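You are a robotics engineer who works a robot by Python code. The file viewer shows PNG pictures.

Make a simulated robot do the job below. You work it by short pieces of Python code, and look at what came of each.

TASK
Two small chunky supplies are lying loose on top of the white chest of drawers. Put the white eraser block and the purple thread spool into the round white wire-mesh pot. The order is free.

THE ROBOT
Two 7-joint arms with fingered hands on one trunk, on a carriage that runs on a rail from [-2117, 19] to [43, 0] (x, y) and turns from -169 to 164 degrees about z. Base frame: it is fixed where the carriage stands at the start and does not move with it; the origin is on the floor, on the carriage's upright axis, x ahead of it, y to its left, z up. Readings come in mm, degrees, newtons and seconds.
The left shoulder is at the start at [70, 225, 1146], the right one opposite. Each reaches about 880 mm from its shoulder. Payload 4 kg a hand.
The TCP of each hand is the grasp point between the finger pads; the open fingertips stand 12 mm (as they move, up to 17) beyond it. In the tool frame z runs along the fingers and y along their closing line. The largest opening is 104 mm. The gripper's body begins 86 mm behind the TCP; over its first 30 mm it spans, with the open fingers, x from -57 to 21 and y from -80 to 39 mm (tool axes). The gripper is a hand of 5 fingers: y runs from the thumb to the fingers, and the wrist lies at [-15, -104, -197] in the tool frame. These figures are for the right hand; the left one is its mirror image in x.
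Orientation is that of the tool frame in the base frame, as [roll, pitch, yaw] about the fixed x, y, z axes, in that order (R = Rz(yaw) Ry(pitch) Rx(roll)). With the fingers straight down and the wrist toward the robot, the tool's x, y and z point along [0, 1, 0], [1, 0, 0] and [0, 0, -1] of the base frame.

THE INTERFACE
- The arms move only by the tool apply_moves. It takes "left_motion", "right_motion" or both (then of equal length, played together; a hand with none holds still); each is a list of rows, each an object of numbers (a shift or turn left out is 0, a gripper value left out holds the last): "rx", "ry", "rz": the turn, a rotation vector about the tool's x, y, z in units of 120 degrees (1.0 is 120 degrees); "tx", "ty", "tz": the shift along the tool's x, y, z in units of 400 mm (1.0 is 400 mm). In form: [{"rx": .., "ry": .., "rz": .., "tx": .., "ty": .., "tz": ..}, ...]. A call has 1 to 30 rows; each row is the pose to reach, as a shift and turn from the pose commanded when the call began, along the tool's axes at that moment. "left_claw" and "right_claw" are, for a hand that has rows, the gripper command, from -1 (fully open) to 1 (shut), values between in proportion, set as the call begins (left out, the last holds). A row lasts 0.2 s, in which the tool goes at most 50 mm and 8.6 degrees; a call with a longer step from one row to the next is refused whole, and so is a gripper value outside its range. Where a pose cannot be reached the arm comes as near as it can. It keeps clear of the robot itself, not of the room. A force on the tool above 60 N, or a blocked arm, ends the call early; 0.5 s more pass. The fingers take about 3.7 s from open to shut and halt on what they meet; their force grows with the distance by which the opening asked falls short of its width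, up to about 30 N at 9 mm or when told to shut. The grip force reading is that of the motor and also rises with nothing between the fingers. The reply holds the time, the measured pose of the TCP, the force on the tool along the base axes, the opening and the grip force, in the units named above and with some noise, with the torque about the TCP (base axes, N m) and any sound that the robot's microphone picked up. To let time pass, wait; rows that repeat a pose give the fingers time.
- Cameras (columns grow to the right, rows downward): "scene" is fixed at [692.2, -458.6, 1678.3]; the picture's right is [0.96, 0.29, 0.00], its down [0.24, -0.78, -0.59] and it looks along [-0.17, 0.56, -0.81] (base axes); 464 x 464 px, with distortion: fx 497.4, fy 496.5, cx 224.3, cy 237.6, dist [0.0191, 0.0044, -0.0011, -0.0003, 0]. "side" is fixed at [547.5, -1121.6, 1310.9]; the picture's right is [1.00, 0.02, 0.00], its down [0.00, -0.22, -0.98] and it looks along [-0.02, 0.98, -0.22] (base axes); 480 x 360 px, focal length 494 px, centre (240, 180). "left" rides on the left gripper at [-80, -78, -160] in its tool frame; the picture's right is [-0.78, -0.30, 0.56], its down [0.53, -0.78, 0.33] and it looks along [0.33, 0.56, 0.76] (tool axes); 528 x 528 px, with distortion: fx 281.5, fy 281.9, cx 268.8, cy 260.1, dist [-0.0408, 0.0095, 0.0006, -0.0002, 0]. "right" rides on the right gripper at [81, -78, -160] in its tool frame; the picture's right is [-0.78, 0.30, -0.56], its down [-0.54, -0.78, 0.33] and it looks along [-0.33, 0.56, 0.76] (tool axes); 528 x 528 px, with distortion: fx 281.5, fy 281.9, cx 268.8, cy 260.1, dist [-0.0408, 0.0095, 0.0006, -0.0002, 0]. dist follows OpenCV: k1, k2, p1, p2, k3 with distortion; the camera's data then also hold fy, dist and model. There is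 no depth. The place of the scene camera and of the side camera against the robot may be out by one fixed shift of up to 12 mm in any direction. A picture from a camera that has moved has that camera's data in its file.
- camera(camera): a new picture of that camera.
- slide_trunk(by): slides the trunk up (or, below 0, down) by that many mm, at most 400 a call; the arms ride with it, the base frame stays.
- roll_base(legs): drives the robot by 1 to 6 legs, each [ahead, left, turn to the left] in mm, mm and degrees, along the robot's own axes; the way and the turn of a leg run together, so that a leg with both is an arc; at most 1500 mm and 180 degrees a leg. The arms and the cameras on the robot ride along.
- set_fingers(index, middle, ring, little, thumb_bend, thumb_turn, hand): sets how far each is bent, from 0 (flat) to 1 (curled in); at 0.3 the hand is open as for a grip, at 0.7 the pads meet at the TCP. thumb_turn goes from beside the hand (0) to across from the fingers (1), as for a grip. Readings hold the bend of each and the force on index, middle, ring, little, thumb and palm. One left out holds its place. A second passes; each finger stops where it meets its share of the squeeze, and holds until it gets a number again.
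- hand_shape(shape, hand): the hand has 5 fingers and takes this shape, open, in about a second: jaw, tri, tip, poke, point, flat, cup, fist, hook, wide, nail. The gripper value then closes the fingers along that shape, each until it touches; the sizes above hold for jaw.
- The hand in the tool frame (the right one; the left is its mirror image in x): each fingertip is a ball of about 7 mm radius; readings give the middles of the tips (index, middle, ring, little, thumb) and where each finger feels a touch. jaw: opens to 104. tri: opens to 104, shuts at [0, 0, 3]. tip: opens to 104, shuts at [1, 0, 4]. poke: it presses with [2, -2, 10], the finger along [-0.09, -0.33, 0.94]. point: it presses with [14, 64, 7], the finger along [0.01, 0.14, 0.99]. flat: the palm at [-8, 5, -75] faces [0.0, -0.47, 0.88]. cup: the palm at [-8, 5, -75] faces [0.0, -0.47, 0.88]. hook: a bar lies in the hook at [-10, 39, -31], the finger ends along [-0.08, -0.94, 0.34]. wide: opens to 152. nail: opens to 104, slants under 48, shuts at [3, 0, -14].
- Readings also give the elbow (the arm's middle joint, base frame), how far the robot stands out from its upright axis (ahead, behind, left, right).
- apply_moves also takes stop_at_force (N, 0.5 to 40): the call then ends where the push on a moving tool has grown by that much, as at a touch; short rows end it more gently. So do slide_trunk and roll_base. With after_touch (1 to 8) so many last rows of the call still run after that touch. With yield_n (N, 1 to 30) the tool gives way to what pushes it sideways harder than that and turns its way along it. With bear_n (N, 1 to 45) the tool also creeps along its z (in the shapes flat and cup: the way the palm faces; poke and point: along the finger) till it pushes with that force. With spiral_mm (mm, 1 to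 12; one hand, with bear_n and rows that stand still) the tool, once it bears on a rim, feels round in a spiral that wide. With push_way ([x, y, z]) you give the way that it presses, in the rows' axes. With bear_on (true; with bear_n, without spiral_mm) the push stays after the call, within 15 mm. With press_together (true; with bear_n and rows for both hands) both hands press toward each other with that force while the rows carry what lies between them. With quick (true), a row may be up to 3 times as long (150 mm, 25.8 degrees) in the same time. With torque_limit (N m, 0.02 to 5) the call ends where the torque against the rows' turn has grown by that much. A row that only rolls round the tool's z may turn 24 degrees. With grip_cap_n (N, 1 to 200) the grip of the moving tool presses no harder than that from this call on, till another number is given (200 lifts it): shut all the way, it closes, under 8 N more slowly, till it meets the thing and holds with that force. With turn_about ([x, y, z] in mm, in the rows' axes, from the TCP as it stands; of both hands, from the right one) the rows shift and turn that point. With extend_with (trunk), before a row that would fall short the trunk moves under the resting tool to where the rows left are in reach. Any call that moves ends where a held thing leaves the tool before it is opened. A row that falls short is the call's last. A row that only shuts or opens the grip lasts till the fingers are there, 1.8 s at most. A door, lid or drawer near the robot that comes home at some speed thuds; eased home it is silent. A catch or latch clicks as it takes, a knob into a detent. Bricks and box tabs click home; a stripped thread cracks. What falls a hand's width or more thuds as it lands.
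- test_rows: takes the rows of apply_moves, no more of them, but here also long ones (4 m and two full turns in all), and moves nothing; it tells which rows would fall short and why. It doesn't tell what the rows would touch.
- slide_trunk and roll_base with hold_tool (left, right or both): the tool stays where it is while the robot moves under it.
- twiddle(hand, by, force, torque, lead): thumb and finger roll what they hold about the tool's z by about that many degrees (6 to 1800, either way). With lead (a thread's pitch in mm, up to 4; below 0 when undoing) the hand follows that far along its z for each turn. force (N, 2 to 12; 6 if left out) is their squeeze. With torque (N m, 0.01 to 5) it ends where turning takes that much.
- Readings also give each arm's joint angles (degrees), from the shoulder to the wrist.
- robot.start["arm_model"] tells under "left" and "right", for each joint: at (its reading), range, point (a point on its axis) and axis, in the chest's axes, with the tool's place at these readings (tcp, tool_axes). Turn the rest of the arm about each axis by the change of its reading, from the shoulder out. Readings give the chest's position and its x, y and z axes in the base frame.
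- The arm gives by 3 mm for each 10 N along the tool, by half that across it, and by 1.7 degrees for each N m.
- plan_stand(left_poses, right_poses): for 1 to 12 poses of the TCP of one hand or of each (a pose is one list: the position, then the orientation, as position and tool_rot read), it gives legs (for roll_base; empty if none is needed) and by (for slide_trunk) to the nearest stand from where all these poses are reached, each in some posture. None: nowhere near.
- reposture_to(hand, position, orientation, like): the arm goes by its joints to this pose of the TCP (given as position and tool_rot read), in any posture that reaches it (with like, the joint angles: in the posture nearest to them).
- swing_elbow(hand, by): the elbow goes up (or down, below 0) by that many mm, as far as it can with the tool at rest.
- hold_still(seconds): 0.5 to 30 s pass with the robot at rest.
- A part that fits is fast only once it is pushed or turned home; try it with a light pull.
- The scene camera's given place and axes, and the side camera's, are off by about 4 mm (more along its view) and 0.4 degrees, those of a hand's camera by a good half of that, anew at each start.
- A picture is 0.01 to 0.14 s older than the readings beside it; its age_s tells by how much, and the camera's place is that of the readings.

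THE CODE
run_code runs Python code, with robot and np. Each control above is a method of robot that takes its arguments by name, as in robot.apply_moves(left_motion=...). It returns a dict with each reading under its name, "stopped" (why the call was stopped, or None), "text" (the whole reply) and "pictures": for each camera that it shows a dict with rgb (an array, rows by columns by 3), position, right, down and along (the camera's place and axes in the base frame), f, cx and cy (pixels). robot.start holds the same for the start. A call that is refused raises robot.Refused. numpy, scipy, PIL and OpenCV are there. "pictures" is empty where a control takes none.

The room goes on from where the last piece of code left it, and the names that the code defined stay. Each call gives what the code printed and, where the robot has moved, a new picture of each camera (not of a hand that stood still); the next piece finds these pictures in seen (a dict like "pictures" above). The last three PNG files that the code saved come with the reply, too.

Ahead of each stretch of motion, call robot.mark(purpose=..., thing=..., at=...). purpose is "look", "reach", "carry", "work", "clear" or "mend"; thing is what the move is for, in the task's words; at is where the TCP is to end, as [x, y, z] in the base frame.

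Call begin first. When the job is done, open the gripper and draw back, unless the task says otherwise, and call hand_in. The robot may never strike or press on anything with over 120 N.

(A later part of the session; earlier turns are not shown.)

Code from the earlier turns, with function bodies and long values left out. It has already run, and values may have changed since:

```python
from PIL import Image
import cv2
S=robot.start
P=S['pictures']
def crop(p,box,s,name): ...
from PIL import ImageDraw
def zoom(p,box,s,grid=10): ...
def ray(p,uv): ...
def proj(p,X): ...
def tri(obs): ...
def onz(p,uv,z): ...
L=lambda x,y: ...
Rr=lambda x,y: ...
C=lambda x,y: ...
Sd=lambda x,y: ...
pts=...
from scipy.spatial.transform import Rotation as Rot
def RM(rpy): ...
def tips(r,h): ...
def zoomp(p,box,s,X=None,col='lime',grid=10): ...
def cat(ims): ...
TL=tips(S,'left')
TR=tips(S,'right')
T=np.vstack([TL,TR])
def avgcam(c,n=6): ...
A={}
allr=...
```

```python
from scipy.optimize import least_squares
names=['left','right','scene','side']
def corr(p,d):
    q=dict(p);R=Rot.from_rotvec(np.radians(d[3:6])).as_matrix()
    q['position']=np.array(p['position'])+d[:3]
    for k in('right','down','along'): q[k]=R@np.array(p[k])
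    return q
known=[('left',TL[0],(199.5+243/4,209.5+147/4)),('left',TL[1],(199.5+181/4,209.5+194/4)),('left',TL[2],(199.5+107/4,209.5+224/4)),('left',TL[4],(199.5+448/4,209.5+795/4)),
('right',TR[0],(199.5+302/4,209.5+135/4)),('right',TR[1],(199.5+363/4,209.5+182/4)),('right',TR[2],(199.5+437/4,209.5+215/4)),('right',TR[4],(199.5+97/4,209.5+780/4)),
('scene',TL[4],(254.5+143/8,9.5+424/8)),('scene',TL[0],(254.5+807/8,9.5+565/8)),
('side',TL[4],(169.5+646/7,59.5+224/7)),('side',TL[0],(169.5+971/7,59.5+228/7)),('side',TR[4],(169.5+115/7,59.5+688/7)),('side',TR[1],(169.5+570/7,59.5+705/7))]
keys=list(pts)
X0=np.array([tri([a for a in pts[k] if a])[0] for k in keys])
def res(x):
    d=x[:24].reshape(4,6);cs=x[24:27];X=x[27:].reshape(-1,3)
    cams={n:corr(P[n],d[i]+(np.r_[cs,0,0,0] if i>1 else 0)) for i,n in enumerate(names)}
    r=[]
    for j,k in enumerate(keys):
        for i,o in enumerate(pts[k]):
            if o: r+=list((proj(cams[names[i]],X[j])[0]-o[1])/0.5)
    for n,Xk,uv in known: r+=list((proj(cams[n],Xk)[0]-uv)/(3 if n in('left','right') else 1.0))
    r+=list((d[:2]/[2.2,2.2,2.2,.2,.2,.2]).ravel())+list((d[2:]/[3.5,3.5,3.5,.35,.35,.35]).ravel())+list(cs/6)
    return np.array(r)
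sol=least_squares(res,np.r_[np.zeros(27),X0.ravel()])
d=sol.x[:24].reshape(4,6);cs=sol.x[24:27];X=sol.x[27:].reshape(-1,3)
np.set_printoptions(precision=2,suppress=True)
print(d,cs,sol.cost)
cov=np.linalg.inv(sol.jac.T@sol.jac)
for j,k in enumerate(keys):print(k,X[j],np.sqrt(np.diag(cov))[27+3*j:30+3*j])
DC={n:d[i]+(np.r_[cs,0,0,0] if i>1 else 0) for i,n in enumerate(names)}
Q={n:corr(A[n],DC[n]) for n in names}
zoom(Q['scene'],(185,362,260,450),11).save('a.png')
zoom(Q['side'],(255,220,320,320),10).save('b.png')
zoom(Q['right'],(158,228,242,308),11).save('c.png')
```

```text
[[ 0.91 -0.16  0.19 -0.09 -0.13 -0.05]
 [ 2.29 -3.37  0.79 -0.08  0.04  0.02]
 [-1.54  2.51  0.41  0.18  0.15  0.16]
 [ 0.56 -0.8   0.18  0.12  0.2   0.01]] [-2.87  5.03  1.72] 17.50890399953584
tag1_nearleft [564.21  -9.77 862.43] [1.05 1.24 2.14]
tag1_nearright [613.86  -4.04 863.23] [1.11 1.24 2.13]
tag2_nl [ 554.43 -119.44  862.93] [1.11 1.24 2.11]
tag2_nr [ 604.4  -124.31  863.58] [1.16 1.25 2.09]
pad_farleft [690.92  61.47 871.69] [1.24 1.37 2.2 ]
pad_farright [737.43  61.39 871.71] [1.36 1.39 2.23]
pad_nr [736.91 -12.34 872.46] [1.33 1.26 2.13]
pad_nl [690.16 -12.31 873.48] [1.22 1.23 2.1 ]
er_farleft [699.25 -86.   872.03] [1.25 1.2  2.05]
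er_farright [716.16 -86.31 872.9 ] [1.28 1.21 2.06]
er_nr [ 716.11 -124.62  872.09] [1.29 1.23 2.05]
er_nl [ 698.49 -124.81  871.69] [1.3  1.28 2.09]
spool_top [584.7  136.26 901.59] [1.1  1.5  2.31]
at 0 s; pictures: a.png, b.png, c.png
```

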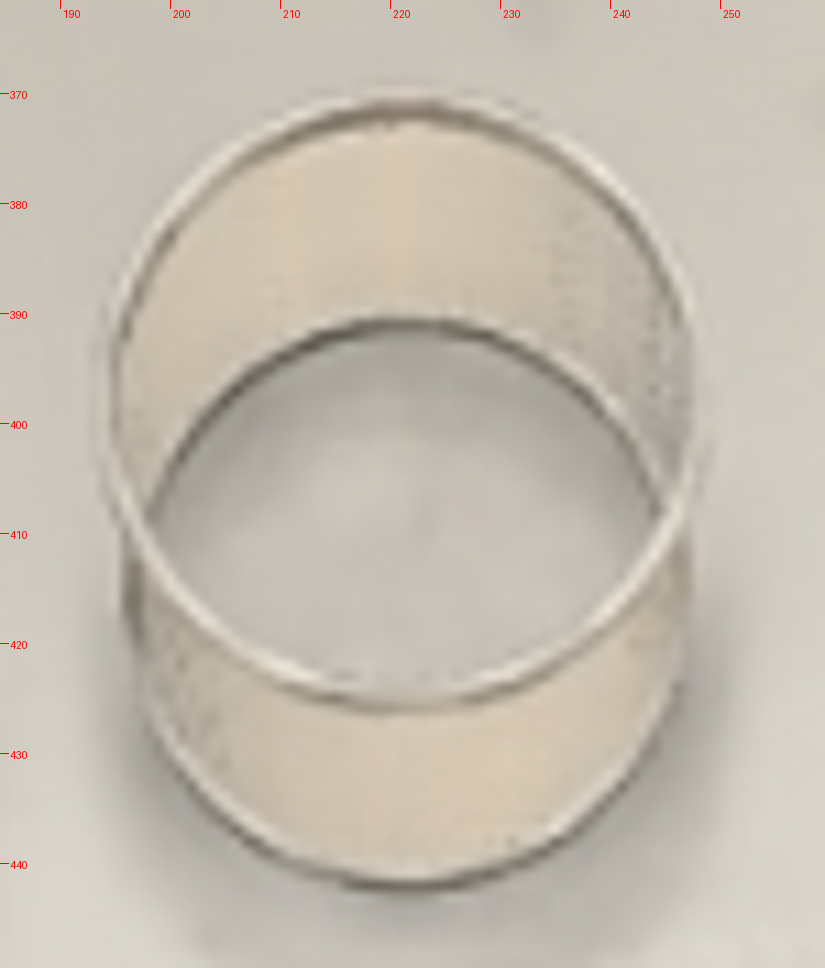

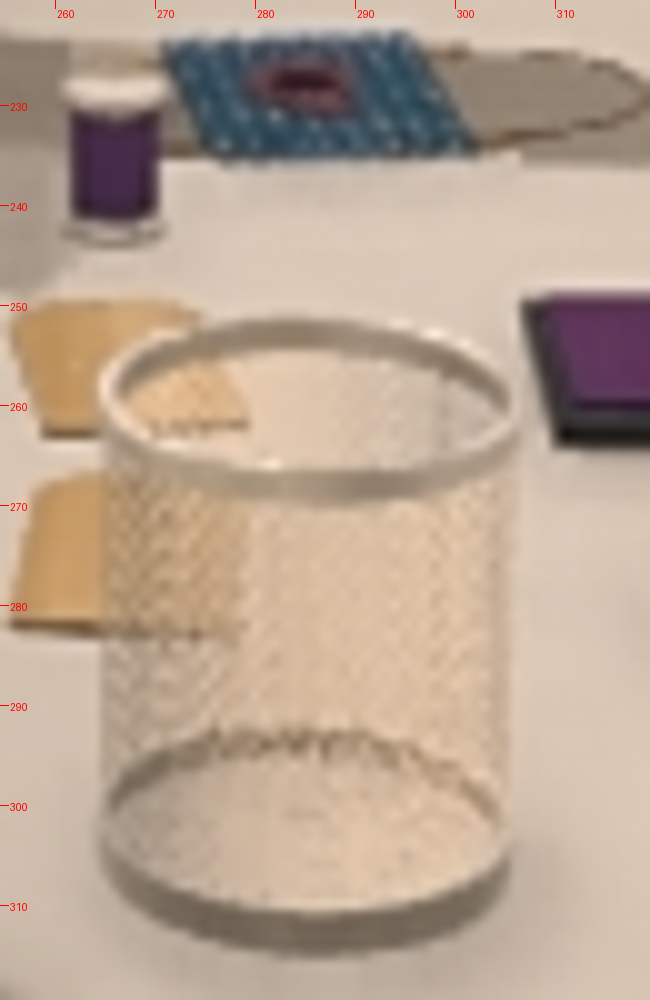

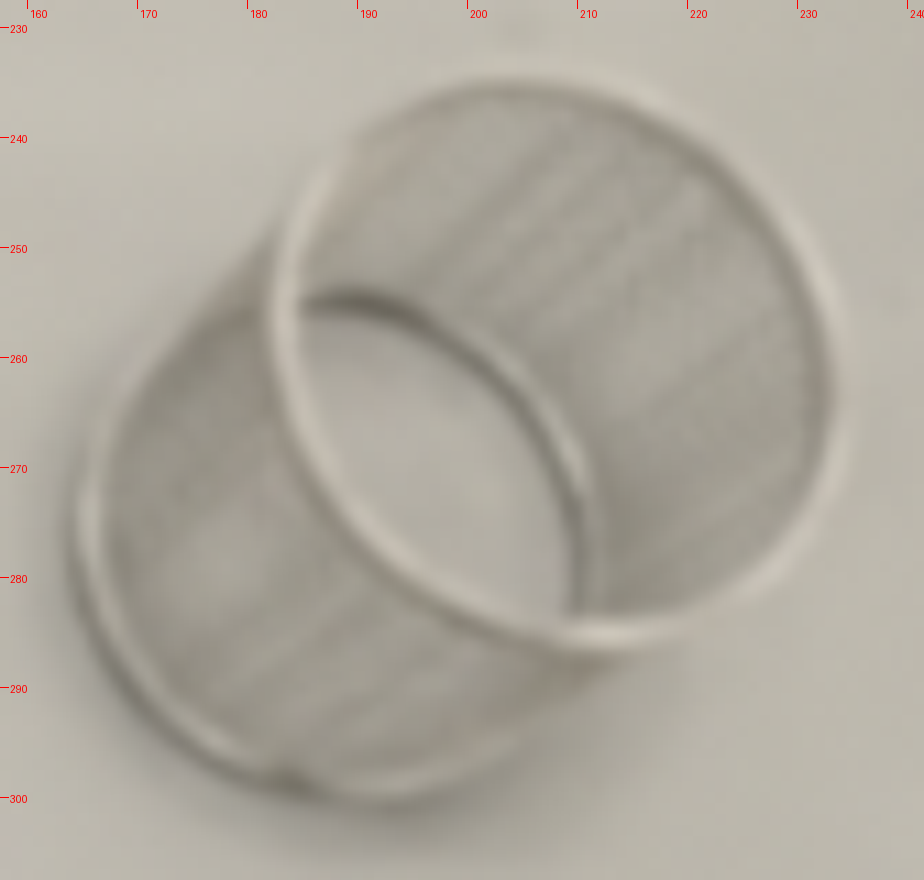

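```python
def zp(box,s,l): return [(box[0]+x/s-.5,box[1]+y/s-.5) for x,y in l]
rim={'scene':zp((185,362),11,[(400,93),(200,165),(103,380),(150,550),(280,670),(400,695),(520,675),(660,535),(703,390),(600,170)]),
'side':zp((255,220),10,[(105,395),(310,316),(520,400),(275,466),(430,456),(430,332)]),
'right':zp((158,228),11,[(282,300),(320,185),(520,70),(660,105),(820,280),(843,400),(770,570),(610,635),(400,555),(310,430)])}
def fitcirc(obs,x0):
    def r(x):
        out=[]
        for n,l in obs.items():
            th=np.linspace(0,2*np.pi,1440)
            c=proj(Q[n],np.c_[x[0]+x[3]*np.cos(th),x[1]+x[3]*np.sin(th),x[2]+0*th])
            for uv in l: out.append(np.min(np.linalg.norm(c-uv,axis=1)))
        return out
    s=least_squares(r,x0,diff_step=1e-4);return s.x,np.array(s.fun)
print(fitcirc(rim,[615,-225,950,40]))
bot={'scene':zp((185,362),11,[(405,893),(230,818),(600,805)]),'side':zp((255,220),10,[(310,955),(150,915),(470,915)]),'right':zp((158,228),11,[(70,540),(130,690),(380,810)])}
print(fitcirc(bot,[615,-225,862,40]))
# spool
for uv in zp((255,220),10,[(62,92),(168,92),(72,170),(158,170),(114,247)]):
    o,v=ray(Q['side'],uv); print(o+v*(136-o[1])/v[1], o+v*(122-o[1])/v[1])
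# jug
print('spout',tri([(Q['scene'],(402,311)),(Q['right'],(216,59)),(Q['left'],(441,131))]))
jug={'scene':[(375,350),(385,378),(420,392),(452,365),(440,335)],'right':[(240,58),(270,78),(278,105),(262,111),(235,95)],'left':[(436,100),(470,68),(510,64),(523,85),(490,116)]}
print(fitcirc(jug,[850,-200,1050,50]))
jb={'scene':[(341,400),(355,437)],'right':[(176,160),(210,188),(190,182)],'side':[(365,285),(395,299),(423,288)],'left':[(475,207),(445,197),(505,195)]}
print(fitcirc(jb,[850,-200,862,60]))
print('edge',onz(Q['scene'],(259,154),862),onz(Q['scene'],(141,463),862),onz(Q['scene'],(460,197),862))
print('spray',tri([(Q['side'],(445,215)),(Q['right'],(352,163))]),tri([(Q['side'],(435,340)),(Q['right'],(283,220))]))
```

```text
(array([ 611.77, -224.83,  959.51,   39.58]), array([0.2 , 0.43, 0.35, 0.66, 0.03, 0.11, 0.61, 0.23, 0.4 , 0.11, 0.16,
       0.07, 0.08, 0.09, 0.35, 0.04, 0.06, 0.53, 0.22, 0.19, 0.13, 0.06,
       0.06, 0.33, 0.23, 0.06]))
(array([ 611.53, -224.97,  863.06,   39.93]), array([0.2 , 0.82, 0.16, 0.27, 0.06, 0.34, 0.18, 0.47, 0.89]))
[570.94 136.   900.08] [570.66 122.   904.69]
[599.04 136.   900.19] [598.44 122.   904.8 ]
[573.73 136.   878.32] [573.41 122.   883.18]
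[596.61 136.   878.42] [596.04 122.   883.27]
[585.08 136.   856.74] [584.64 122.   861.83]
spout (array([ 825.8,  -74.8, 1071.9]), [1.2, 1.0, 1.1])
(array([ 844.87, -135.44, 1071.13,   48.44]), array([0.18, 2.77, 0.19, 0.81, 0.75, 1.23, 1.61, 0.29, 0.37, 2.09, 0.75,
       0.32, 0.02, 1.67, 2.07]))
(array([ 849.29, -138.16,  861.96,   59.42]), array([1.08, 1.18, 0.53, 1.4 , 0.34, 0.69, 0.35, 0.31, 0.67, 0.11, 0.28]))
edge [518.19 370.64 862.  ] [ 515.39 -326.77  862.  ] [964.96 369.23 862.  ]
spray (array([ 858.6, -342.9, 1082.2]), [0.1, 0.1]) (array([ 857.5, -352.3,  865.2]), [0.8, 0.8])
at 0 s; pictures: none, as the robot has not moved
```

```python
def totool(r,h,X): return (np.array(X)-r[h+'_position'])@RM(r[h+'_tool_rot'])
def ony(p,uv,y):
    o,v=ray(p,uv);return o+v*(y-o[1])/v[1]
for n,uv,xt in [('idx DIP',(785,513),-14),('idx PIP',(762,383),-17),('idx MCP',(745,110),-18),('mid DIP',(879,462),4),('mid PIP',(906,310),3),('th IP',(175,353),-9),('th MCP',(270,185),0)]:
    print(n,totool(S,'left',ony(Q['scene'],zp((255,10),8,[uv])[0],153.9+xt)))
for n,uv,xt in [('lit DIP',(521,591),-50),('lit PIP',(478,520),-53),('lit MCP',(405,390),-52),('ring MCP',(457,372),-36),('ring PIP',(548,533),-37),('mid PIP',(592,530),-19),('th IP',(139,612),-9),('th MCP',(180,485),0)]:
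    print(n,totool(S,'right',ony(Q['side'],zp((170,60),7,[uv])[0],-234.1+xt)))
def mkrows(p0,R0,poses):
    rows=[]
    for p,R in poses:
        t=R0.T@(np.array(p,float)-p0)/400; rv=np.degrees(Rot.from_matrix(R0.T@R).as_rotvec())/120
        rows.append(dict(tx=float(t[0]),ty=float(t[1]),tz=float(t[2]),rx=float(rv[0]),ry=float(rv[1]),rz=float(rv[2])))
    return rows
def Rd(yaw=0,tx=0,ty=0): return RM([180,0,90+yaw])@Rot.from_rotvec(np.radians([tx,ty,0])).as_matrix()
p0=np.array(S['right_position']);R0=RM(S['right_tool_rot'])
print(robot.test_rows(right_motion=mkrows(p0,R0,[([680,-110,1020],Rd()),([707,-105,930],Rd()),([707,-105,872],Rd()),([700,-110,1000],Rd()),([612,-220,1000],Rd()),([612,-220,930],Rd()),([612,-220,1000],Rd()),([585,136,970],Rd(30)),([585,136,890],Rd(30))]))['text'])
p0=np.array(S['left_position']);R0=RM(S['left_tool_rot'])
print(robot.test_rows(left_motion=mkrows(p0,R0,[([585,136,970],Rd(-10)),([585,136,890],Rd(-10)),([585,100,1020],Rd(-10)),([612,-225,1020],Rd(-35)),([612,-225,930],Rd(-35))]))['text'])
zoom(Q['side'],(150,0,330,180),6).save('a.png')
```

```text
idx DIP [-14.    52.92 -12.38]
idx PIP [-17.    44.52 -37.06]
idx MCP [-18.    32.81 -82.21]
mid DIP [  4.    65.88 -12.6 ]
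mid PIP [  3.    63.84 -41.15]
th IP [ -9.   -52.69 -18.79]
th MCP [ -0.   -41.16 -46.33]
lit DIP [-50.06  47.07 -31.62]
lit PIP [-53.09  36.78 -49.31]
lit MCP [-52.14  19.42 -80.41]
ring MCP [-36.15  31.36 -83.34]
ring PIP [-37.08  53.53 -44.08]
mid PIP [-19.07  64.44 -42.5 ]
th IP [ -9.04 -51.21 -20.22]
th MCP [ -0.09 -40.97 -51.68]
every row is in reach
right fingertips at the last pose, as now bent (base frame): [[631.0, 172.0, 888.0], [640.0, 158.0, 887.0], [649.0, 143.0, 891.0], [654.0, 129.0, 910.0], [532.0, 108.0, 888.0]]
every row is in reach
left fingertips at the last pose, as now bent (base frame): [[656.0, -264.0, 927.0], [667.0, -250.0, 926.0], [677.0, -237.0, 930.0], [683.0, -223.0, 949.0], [564.0, -192.0, 928.0]]
at 0 s; pictures: scene, side, a.png
```

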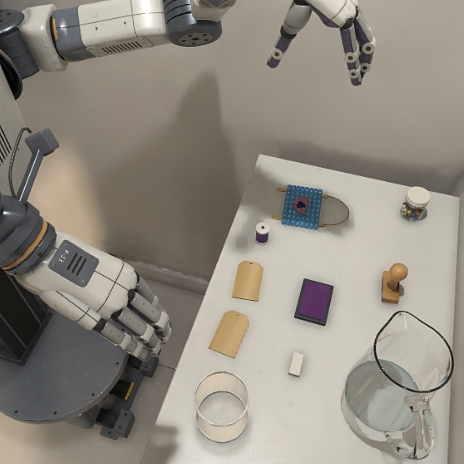

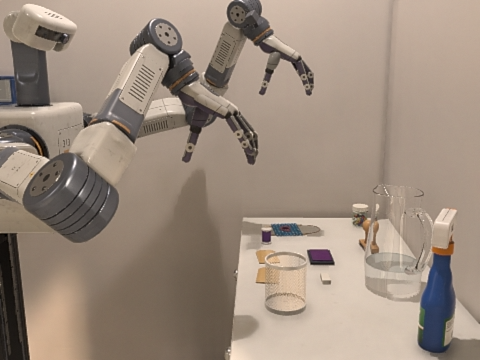

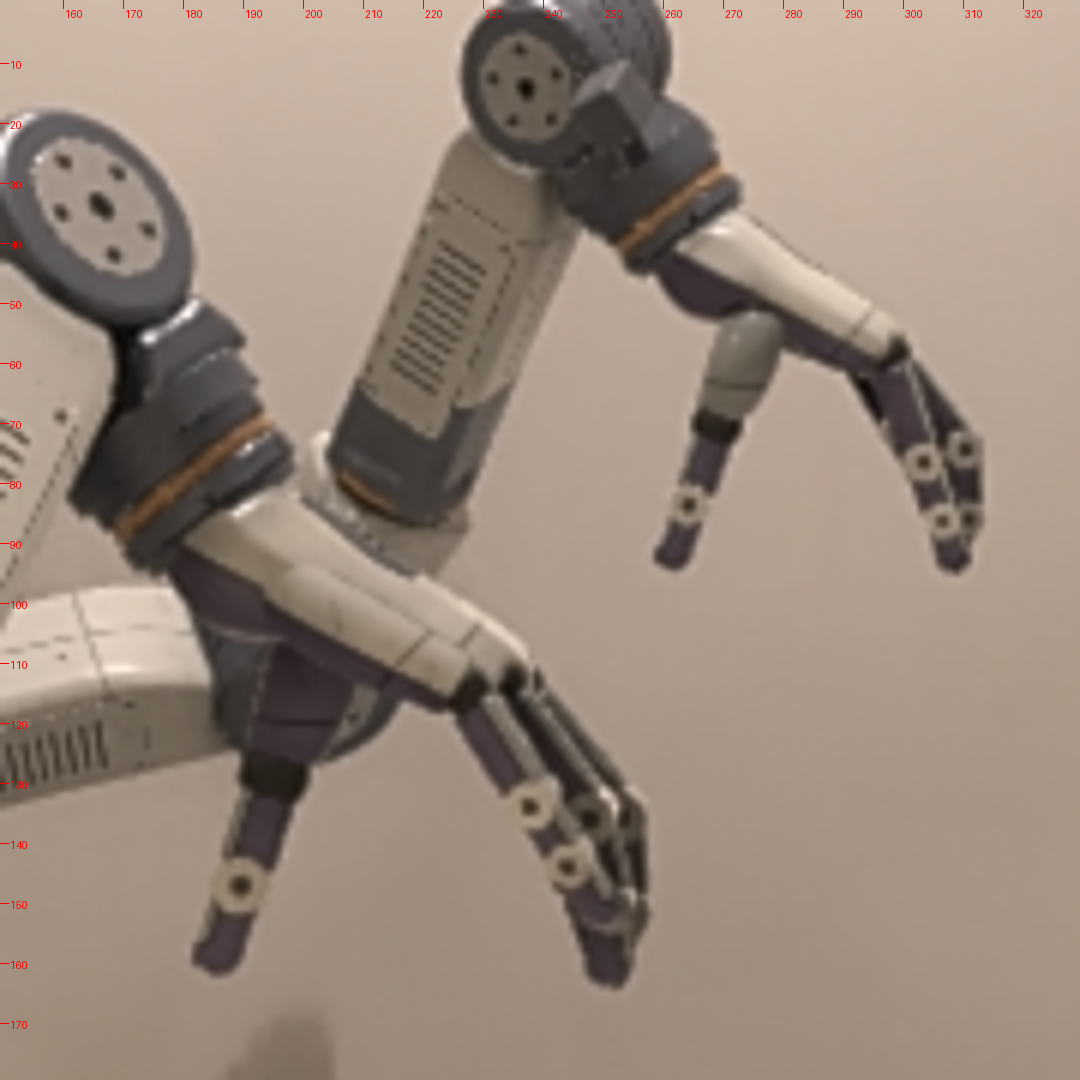

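```python
from scipy.spatial.transform import Slerp
from scipy.special import comb
def bez(cp,n=400):
    cp=np.array(cp,float);k=len(cp)-1;t=np.linspace(0,1,n)[:,None]
    return sum(comb(k,i)*t**i*(1-t)**(k-i)*cp[i] for i in range(k+1))
def timed(path,Ra,Rb,step=40,n=None,rspan=(0,1)):
    s=np.r_[0,np.cumsum(np.linalg.norm(np.diff(path,axis=0),axis=1))]
    ang=np.degrees(Rot.from_matrix(Ra.T@Rb).magnitude())/(rspan[1]-rspan[0])
    if n is None: n=int(np.ceil(max(s[-1]*1.5/step,ang*1.5/7,3)))
    u=np.arange(1,n+1)/n; u=3*u**2-2*u**3
    sl=Slerp([0,1],Rot.from_matrix([Ra,Rb]))
    return [(np.array([np.interp(a*s[-1],s,path[:,i]) for i in range(3)]),sl(np.clip((a-rspan[0])/(rspan[1]-rspan[0]),0,1)).as_matrix()) for a in u]
claw=lambda w:float(1-w/52)
def pose(r,h): return np.array(r[h+'_position'],float),RM(r[h+'_tool_rot'])
def show(r,h='right'):
    print('t',r['t'],'stopped',r['stopped'])
    for k,v in r.items():
        if k.startswith(h) or (not k.startswith(('left','right')) and k not in('pictures','text','t','stopped','chest axes','stands out')): print(' ',k,v)
ER=np.array([707.5,-105.4,867]);SP=np.array([584.8,136.2,901.5]);POT=np.array([611.7,-224.9,959.5]);ZT=862
goal=np.array([707.5,-107,912])
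robot.mark(purpose='reach',thing='white eraser block',at=[707.5,-107,873])
r=robot.hand_shape(shape='tip',hand='right');show(r)
p0,R0=pose(r,'right');p0=(p0+np.array(S['right_position']))/2
ps=timed(bez([p0,[640,-125,1090],goal+[0,0,90],goal]),R0,Rd())
r=robot.apply_moves(right_motion=mkrows(p0,R0,ps),right_claw=claw(40));show(r)
```

```text
t 0.9 stopped None
  right_position [485.8, -234.1, 1157.5]
  right_tool_rot [-180.0, 0.1, 90.0]
  right_wrist_force [0.2, 0.7, 0.0]
  right_ft_torque [-0.01, 0.01, -0.03]
  right_width 103.2
  right_grasp_force 0.0
  right_shape tip
  right_bend [0.31, 0.9, 0.92, 0.92, 0.3, 0.97]
  right_finger forces [0.0, 0.0, 0.1, 0.0, 0.1, 0.1]
  right_fingertips [[1.4, 58.4, 3.2], [-8.4, -3.9, -42.8], [-24.7, -7.8, -49.6], [-36.7, -8.9, -56.4], [0.1, -59.3, 1.3]]
  right_joint angles [85.9, 49.8, -42.4, 118.0, -107.2, 113.1, -126.2]
  right_elbow [298.3, -473.8, 1144.1]
  trunk travel left (down, up) [-641.0, 299.0]
  robot x, y, heading [1.5, -2.8, 0.0]
  chest position [0.1, 1.0, 1146.9]
t 4.3 stopped None
  right_position [706.0, -105.1, 911.5]
  right_tool_rot [-180.0, 0.1, 90.0]
  right_wrist_force [0.1, 0.1, -0.2]
  right_ft_torque [0.01, 0.01, -0.01]
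  right_width 40.1
  right_grasp_force 0.1
  right_shape tip
  right_bend [0.54, 0.93, 0.95, 0.96, 0.54, 1.0]
  right_finger forces [0.0, 0.0, 0.0, 0.0, 0.0, 0.0]
  right_fingertips [[-0.1, 26.9, 4.0], [-8.6, -4.7, -47.2], [-25.2, -7.0, -55.9], [-37.2, -8.6, -61.9], [0.5, -28.4, 3.2]]
  right_joint angles [76.4, 24.5, -73.9, 76.4, -133.1, 72.9, -128.1]
  right_elbow [379.9, -348.5, 1073.5]
  right joints allow a turn about the tool's z of [80.0, -30.0]
  trunk travel left (down, up) [-641.0, 299.0]
  robot x, y, heading [1.5, -2.8, 0.0]
  chest position [-0.2, -0.1, 1144.7]
at 4 s; pictures: scene, right, side
```

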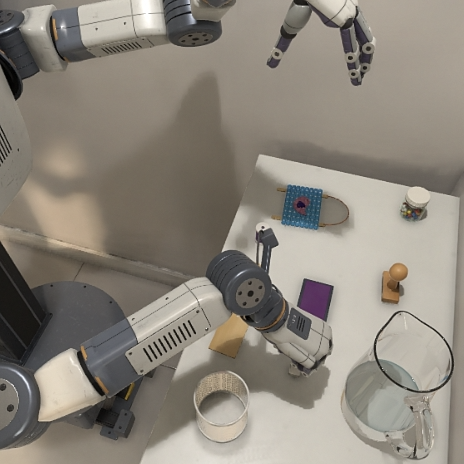

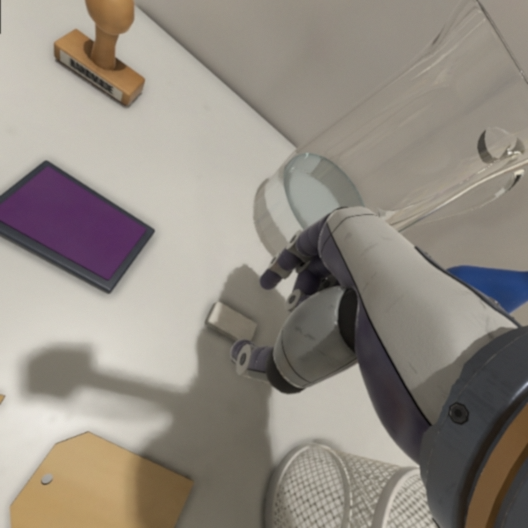

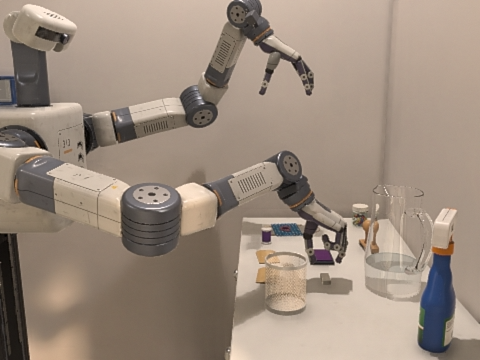

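```python
RS={h:RM(S[h+'_tool_rot']) for h in('left','right')}
def cc(n,p,r=None):
    d=DC[n].copy()
    if n in RS and r is not None:
        M=RM(r[n+'_tool_rot'])@RS[n].T; d=np.r_[M@d[:3],M@d[3:]]
    return corr(p,d)
r1=r
V={n:cc(n,avgcam(n,4)[0],r) for n in('right','side','scene')}
E=X[8:12];Eb=E.copy();Eb[:,2]=862
M=np.vstack([E,Eb,tips(r,'right'),X[:8]])
zoomp(V['right'],(190,240,320,390),7,M).save('a.png')
zoomp(V['side'],(285,200,375,295),10,M).save('b.png')
zoomp(V['right'],(0,150,220,528),3,M).save('c.png')
```

```text
at 4 s; pictures: a.png, b.png, c.png
```

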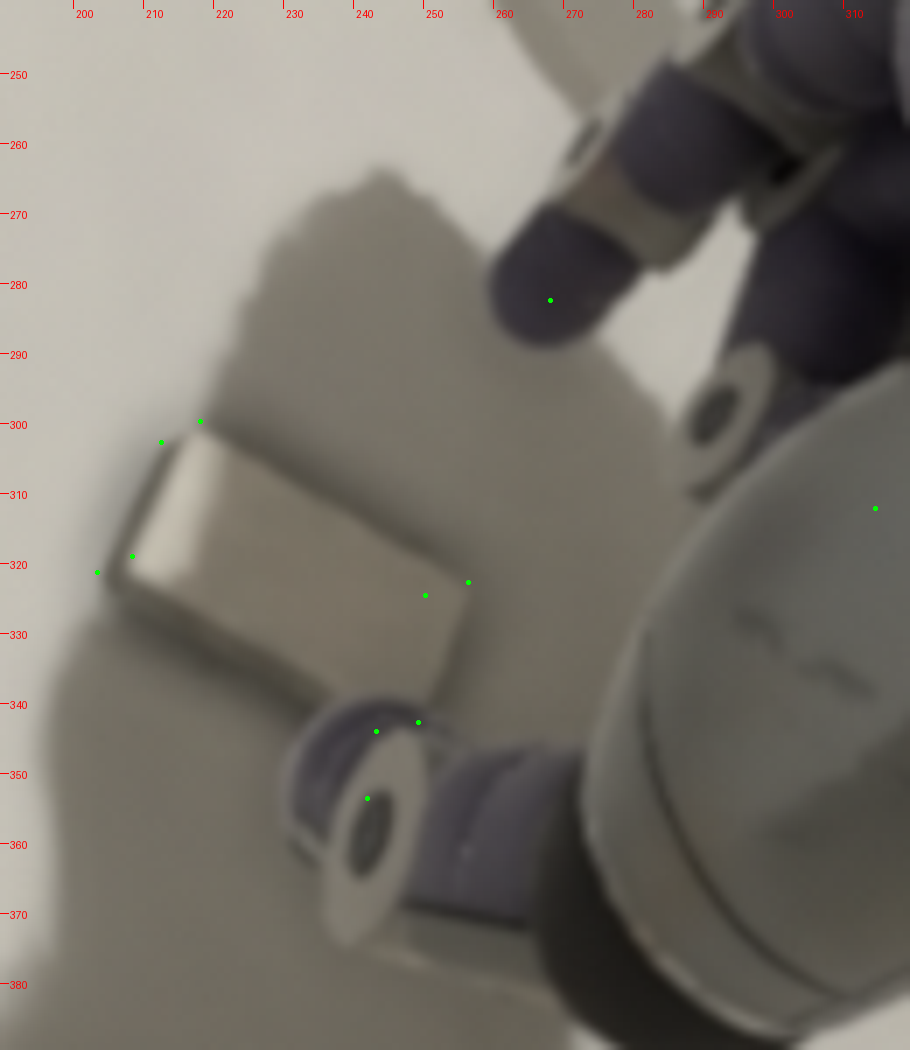

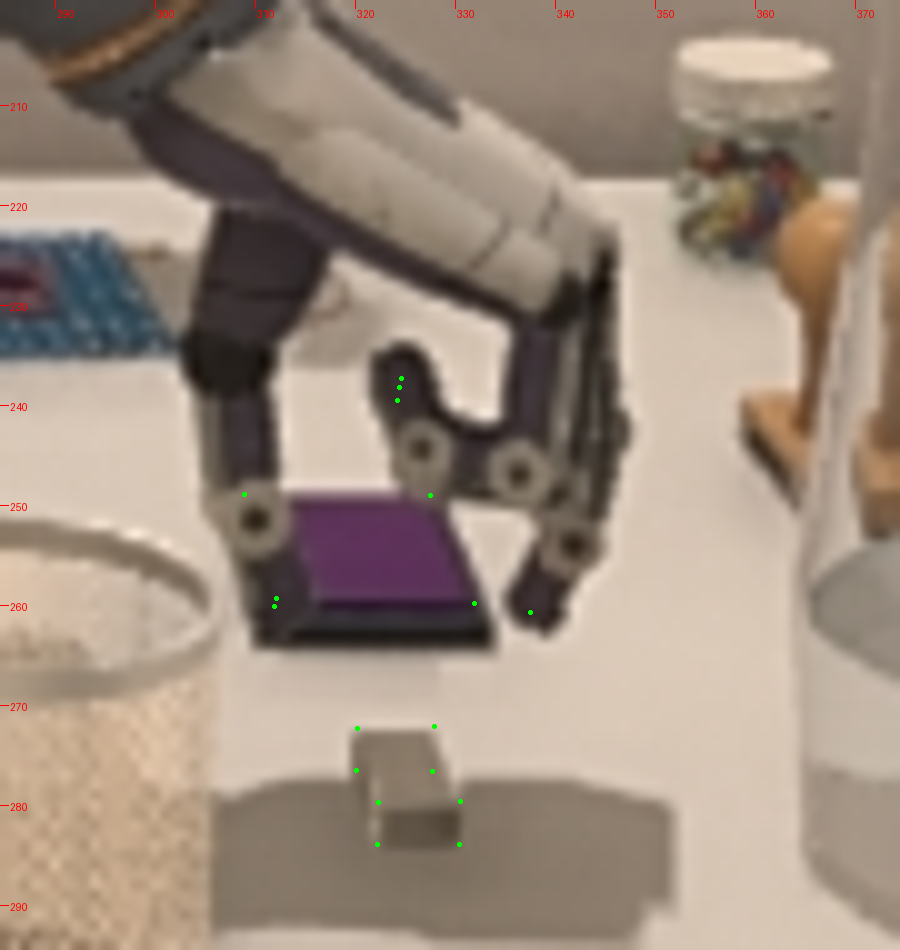

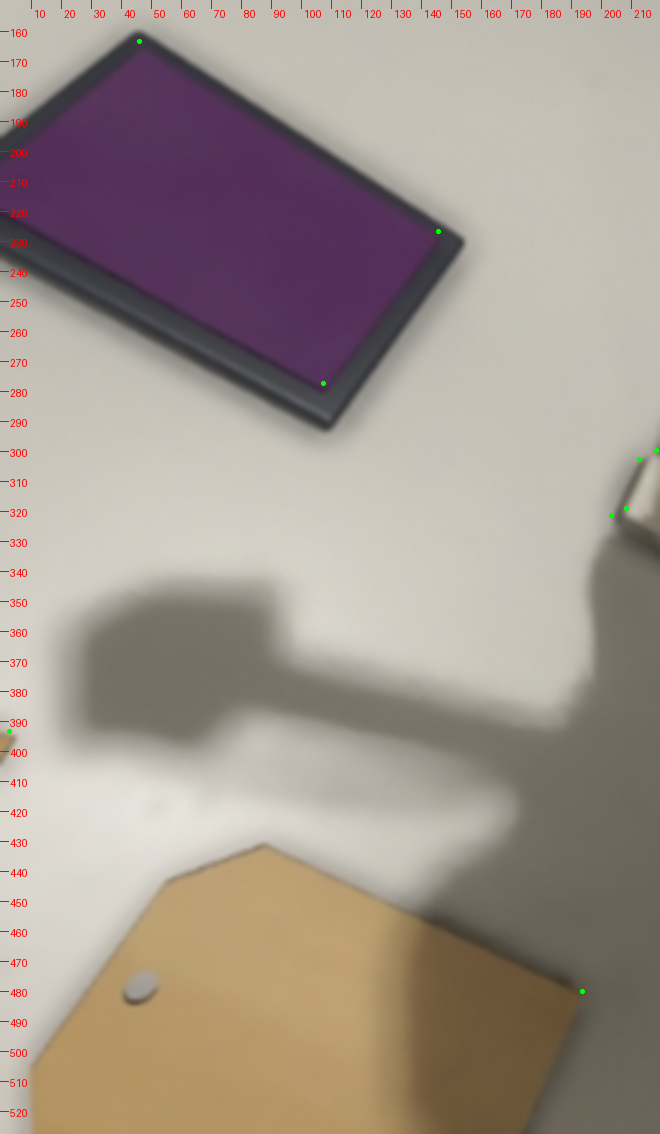

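```python
dz=[4,9,14,19,24,28.5,32,34.5,36,37,38,38.7,39.2]
r=robot.apply_moves(right_motion=[dict(tz=z/400,ty=0.7*min(1,z/20)/400,tx=-0.8*min(1,z/20)/400) for z in dz],right_claw=claw(34),stop_at_force=2);show(r)
print(r['text'][:300])
V={n:cc(n,avgcam(n,3)[0],r) for n in('right','side')}
M=np.vstack([E,Eb,tips(r,'right')[[0,4]]])
cat([zoomp(V['right'],(210,265,310,375),6,M),zoomp(V['side'],(295,240,355,300),10,M)]).save('a.png')
```

```text
t 7.2 stopped None
  right_position [706.2, -106.2, 872.6]
  right_tool_rot [-180.0, 0.1, 90.0]
  right_wrist_force [-0.4, 0.0, 0.6]
  right_ft_torque [-0.04, 0.02, -0.03]
  right_width 34.8
  right_grasp_force 0.1
  right_shape tip
  right_bend [0.56, 0.93, 0.95, 0.96, 0.57, 1.0]
  right_finger forces [0.0, 0.0, 0.0, 0.1, 0.1, 0.1]
  right_fingertips [[-0.3, 24.1, 4.3], [-8.6, -4.7, -47.2], [-25.3, -6.7, -55.3], [-36.3, -7.6, -61.6], [0.1, -25.7, 3.3]]
  right_joint angles [73.4, 24.4, -75.6, 75.0, -135.2, 69.1, -127.1]
  right_elbow [379.6, -347.6, 1058.9]
  right joints allow a turn about the tool's z of [80.0, -30.0]
  trunk travel left (down, up) [-641.0, 299.0]
  robot x, y, heading [1.5, -2.8, 0.0]
  chest position [-0.2, -0.1, 1144.7]
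t: 7.2
left_position: [630.9, 153.9, 1260.1]
left_tool_rot: [-180.0, 0.0, 90.0]
left_wrist_force: [-0.8, 0.2, 0.4]
left_ft_torque: [0.02, -0.02, 0.01]
left_width: 103.4
left_grasp_force: 0.0
left_shape: jaw
left_bend: [0.3, 0.3, 0.3, 0.3, 0.3, 0.97]
left_finger forces: [0.0, 0.0, 0.0, 0.0, 0.1, 0.0]
at 7 s; pictures: scene, right, side, a.png
```

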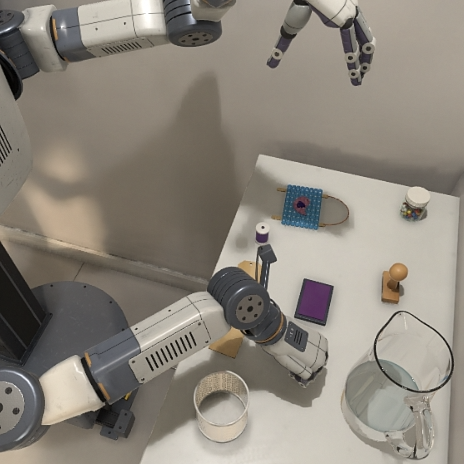

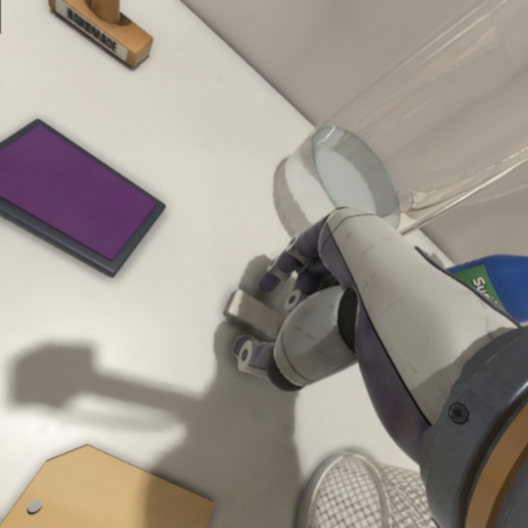

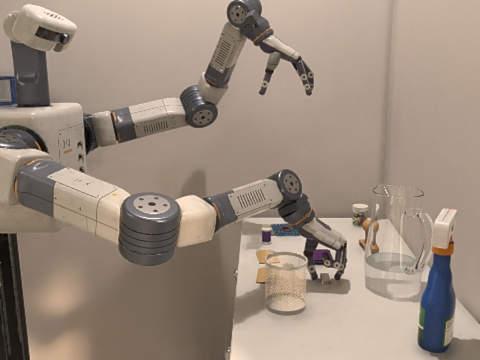

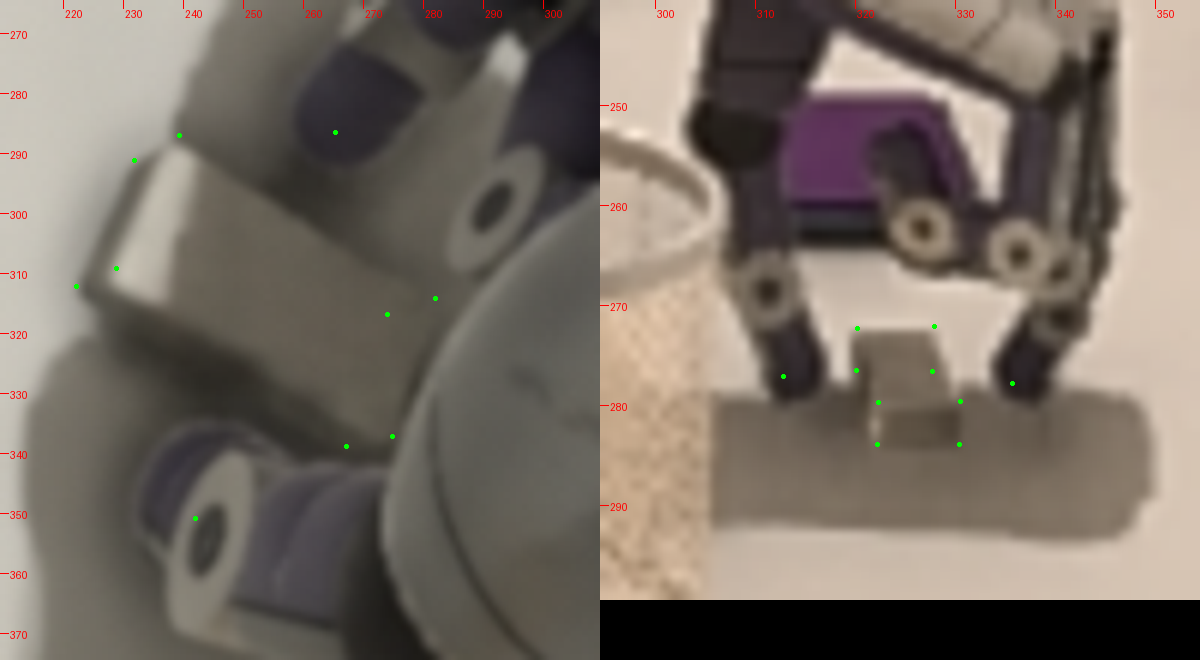

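```python
r=robot.apply_moves(right_motion=[dict(tz=z/400) for z in (0.6,1.2,1.8)],stop_at_force=1.5);show(r)
up=-0.7 if (r['stopped'] or r['right_wrist_force'][2]>1.5) else 0
r=robot.apply_moves(right_motion=[dict(tz=up/400)]*(1 if up==0 else 5),right_claw=1,grip_cap_n=8);show(r)
V={n:cc(n,avgcam(n,3)[0],r) for n in('right','side')}
M=np.vstack([E,Eb,tips(r,'right')[[0,4]]])
cat([zoomp(V['right'],(210,265,310,375),6,M),zoomp(V['side'],(295,240,355,300),10,M)]).save('a.png')
```

```text
t 8.6 stopped stopped in row 3 (right hand): the force on the tool changed by as much as was asked; the commanded pose now lies on the row's line, as far along as the tool got
  right_position [706.3, -105.5, 871.9]
  right_tool_rot [-180.0, 0.1, 90.0]
  right_wrist_force [1.3, -1.0, 0.3]
  right_ft_torque [0.02, -0.01, -0.04]
  right_width 35.0
  right_grasp_force 0.0
  right_shape tip
  right_bend [0.56, 0.93, 0.95, 0.96, 0.56, 1.0]
  right_finger forces [0.7, 0.0, 0.0, 0.0, 0.0, 0.0]
  right_fingertips [[-0.3, 24.1, 4.3], [-8.6, -4.7, -47.2], [-25.3, -6.7, -55.3], [-36.3, -7.6, -61.6], [0.1, -25.7, 3.3]]
  right_touch [[3.2, 25.4, 12.4], None, None, None, None]
  right_joint angles [73.3, 24.4, -75.7, 75.3, -135.4, 69.1, -126.8]
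  right_elbow [379.6, -347.6, 1058.9]
  right joints allow a turn about the tool's z of [80.0, -30.0]
  trunk travel left (down, up) [-640.0, 300.0]
  robot x, y, heading [1.5, -2.8, 0.0]
  chest position [-0.2, -0.1, 1144.6]
  stopped in row 3 (right hand) the force on the tool changed by as much as was asked; the commanded pose now lies on the row's line, as far along as the tool got
t 11.1 stopped None
  right_position [706.3, -105.5, 872.0]
  right_tool_rot [-180.0, 0.1, 90.0]
  right_wrist_force [0.1, -0.1, -0.6]
  right_mean force [-0.22, 0.1, 0.01]
  right_ft_torque [0.0, -0.03, -0.02]
  right_width 16.1
  right_grasp_force 7.8
  right_shape tip
  right_bend [0.65, 1.0, 1.0, 1.0, 0.62, 1.0]
  right_finger forces [7.6, 0.0, 0.0, 0.0, 7.6, 0.1]
  right_fingertips [[1.2, 11.3, 3.9], [-8.8, -3.2, -58.5], [-25.1, -6.1, -64.1], [-36.9, -5.7, -70.4], [-0.3, -16.7, 1.8]]
  right_touch [[2.0, 8.2, 4.2], None, None, None, [-0.5, -11.1, 2.2]]
  right_joint angles [73.3, 24.4, -75.6, 75.3, -135.3, 69.1, -126.8]
  right_elbow [379.6, -347.6, 1058.9]
  right joints allow a turn about the tool's z of [80.0, -30.0]
  trunk travel left (down, up) [-640.0, 300.0]
  robot x, y, heading [1.5, -2.8, 0.0]
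  chest position [-0.2, -0.1, 1144.7]
at 11 s; pictures: scene, right, side, a.png
```

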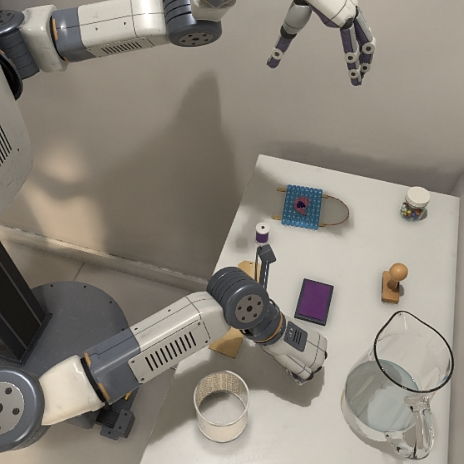

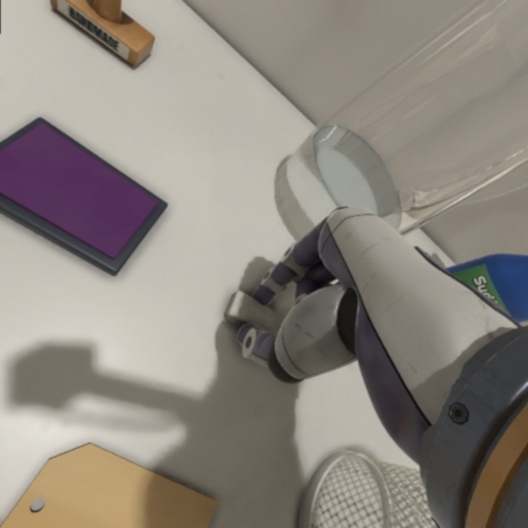

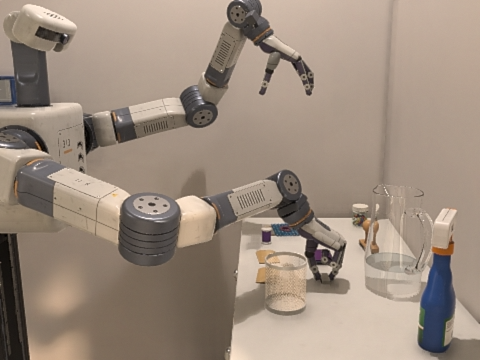

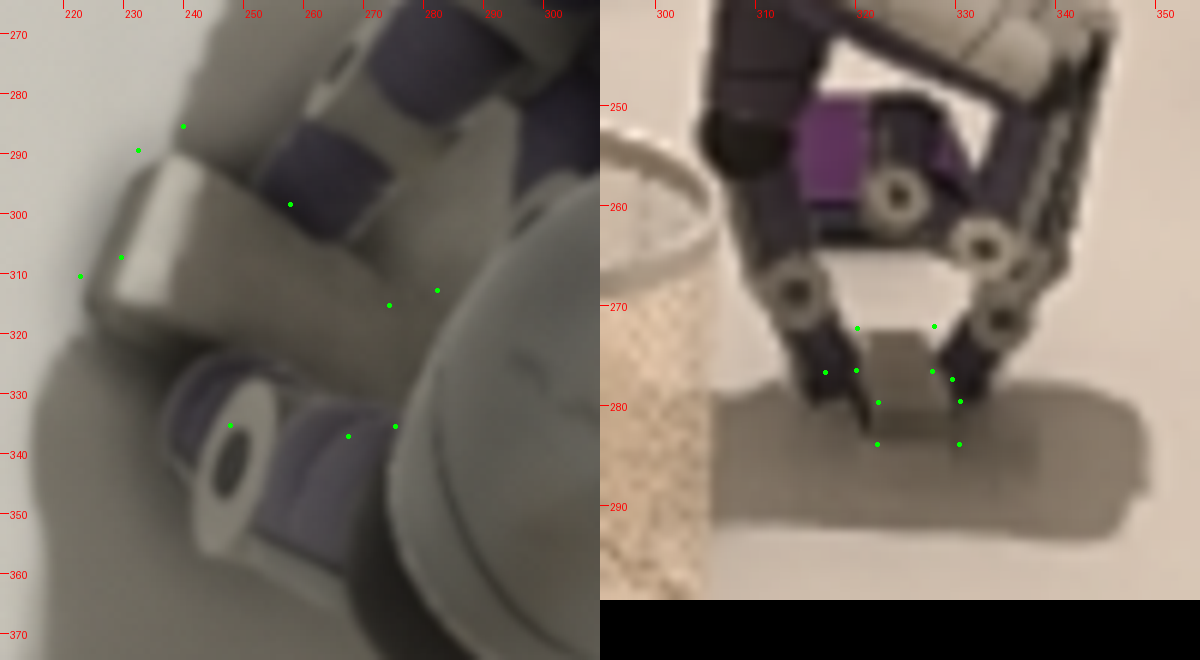

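```python
HS=np.array([[0,-17,2,8],[0,-24,-17,9.5],[0,-30,-35,9.5],[0,-36,-53,11],[0,-32,-80,16],[1,12,4,7.5],[2,23,-11,8],[5,30,-35,9],[-10,29,-32,9],[-9,3,-40,8],[-27,21,-35,9],[-25,-3,-44,8],[-43,13,-45,8],[-40,-6,-54,8],[-45,19,-80,12],[8,27,-78,14],[15,-2,6,11],[-15,-2,6,11],[-15,-55,-135,42],[-15,-104,-197,50]],float)
def potclear(poses,HS=HS):
    out=[]
    for p,R in poses:
        W=p+HS[:,:3]@R.T
        rr=np.hypot(W[:,0]-PC[0],W[:,1]-PC[1]);dz=np.maximum(W[:,2]-PC[2],0)
        out.append(round(float(np.min(np.hypot(np.maximum(abs(rr-39.6)-1.3,0),dz)-HS[:,3])),1))
    return out
PC=np.array([610.5,-225,958])
p0,R0=pose(r,'right')
goal=np.array([610.8,-226,984])
ps=timed(bez([p0,p0+[0,0,110],[695,-120,1030],goal+[0,0,45],goal]),R0,R0,step=32)
cl=potclear(ps);print(cl)
assert min(cl)>10
robot.mark(purpose='carry',thing='white eraser block',at=[611,-226,938])
r=robot.apply_moves(right_motion=mkrows(p0,R0,ps));show(r)
V={n:cc(n,avgcam(n,4)[0],r) for n in('right','side','scene')}
th=np.linspace(0,2*np.pi,24,endpoint=False)
ring=lambda c,rad:np.c_[c[0]+rad*np.cos(th),c[1]+rad*np.sin(th),c[2]+0*th]
M=np.vstack([ring(POT,39.6),tips(r,'right')[[0,4]]])
zoomp(V['right'],(160,230,330,400),6,M).save('a.png')
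zoomp(V['side'],(250,200,325,280),12,M).save('b.png')
```

```text
[47.3, 55.2, 68.4, 72.2, 77.2, 64.7, 51.5, 41.5, 38.7, 33.8, 28.7, 22.3, 18.9]
t 13.2 stopped stopped in row 9 (right hand): the held thing left the tool; the commanded pose is now the measured one
  right_position [644.5, -186.4, 1012.8]
  right_tool_rot [179.7, -0.1, 90.0]
  right_wrist_force [0.3, 0.4, -0.1]
  right_ft_torque [0.04, -0.02, 0.03]
  right_width 3.8
  right_grasp_force 0.0
  right_shape tip
  right_bend [0.69, 0.94, 0.96, 0.97, 0.68, 1.0]
  right_finger forces [0.0, 0.0, 0.0, 0.1, 0.1, 0.0]
  right_fingertips [[1.2, 9.2, 3.5], [-9.0, -3.8, -47.8], [-25.1, -6.8, -56.6], [-36.2, -8.0, -63.1], [-0.1, -11.9, 2.6]]
  right_joint angles [83.2, 40.8, -69.3, 95.1, -122.9, 82.9, -129.7]
  right_elbow [334.7, -433.0, 1121.1]
  right joints allow a turn about the tool's z of [130.0, -30.0]
  trunk travel left (down, up) [-640.0, 300.0]
  robot x, y, heading [1.5, -2.8, 0.0]
  chest position [0.3, -1.0, 1144.7]
  heard thud
  stopped in row 9 (right hand) the held thing left the tool; the commanded pose is now the measured one
at 14 s; pictures: scene, right, side, a.png, b.png
```

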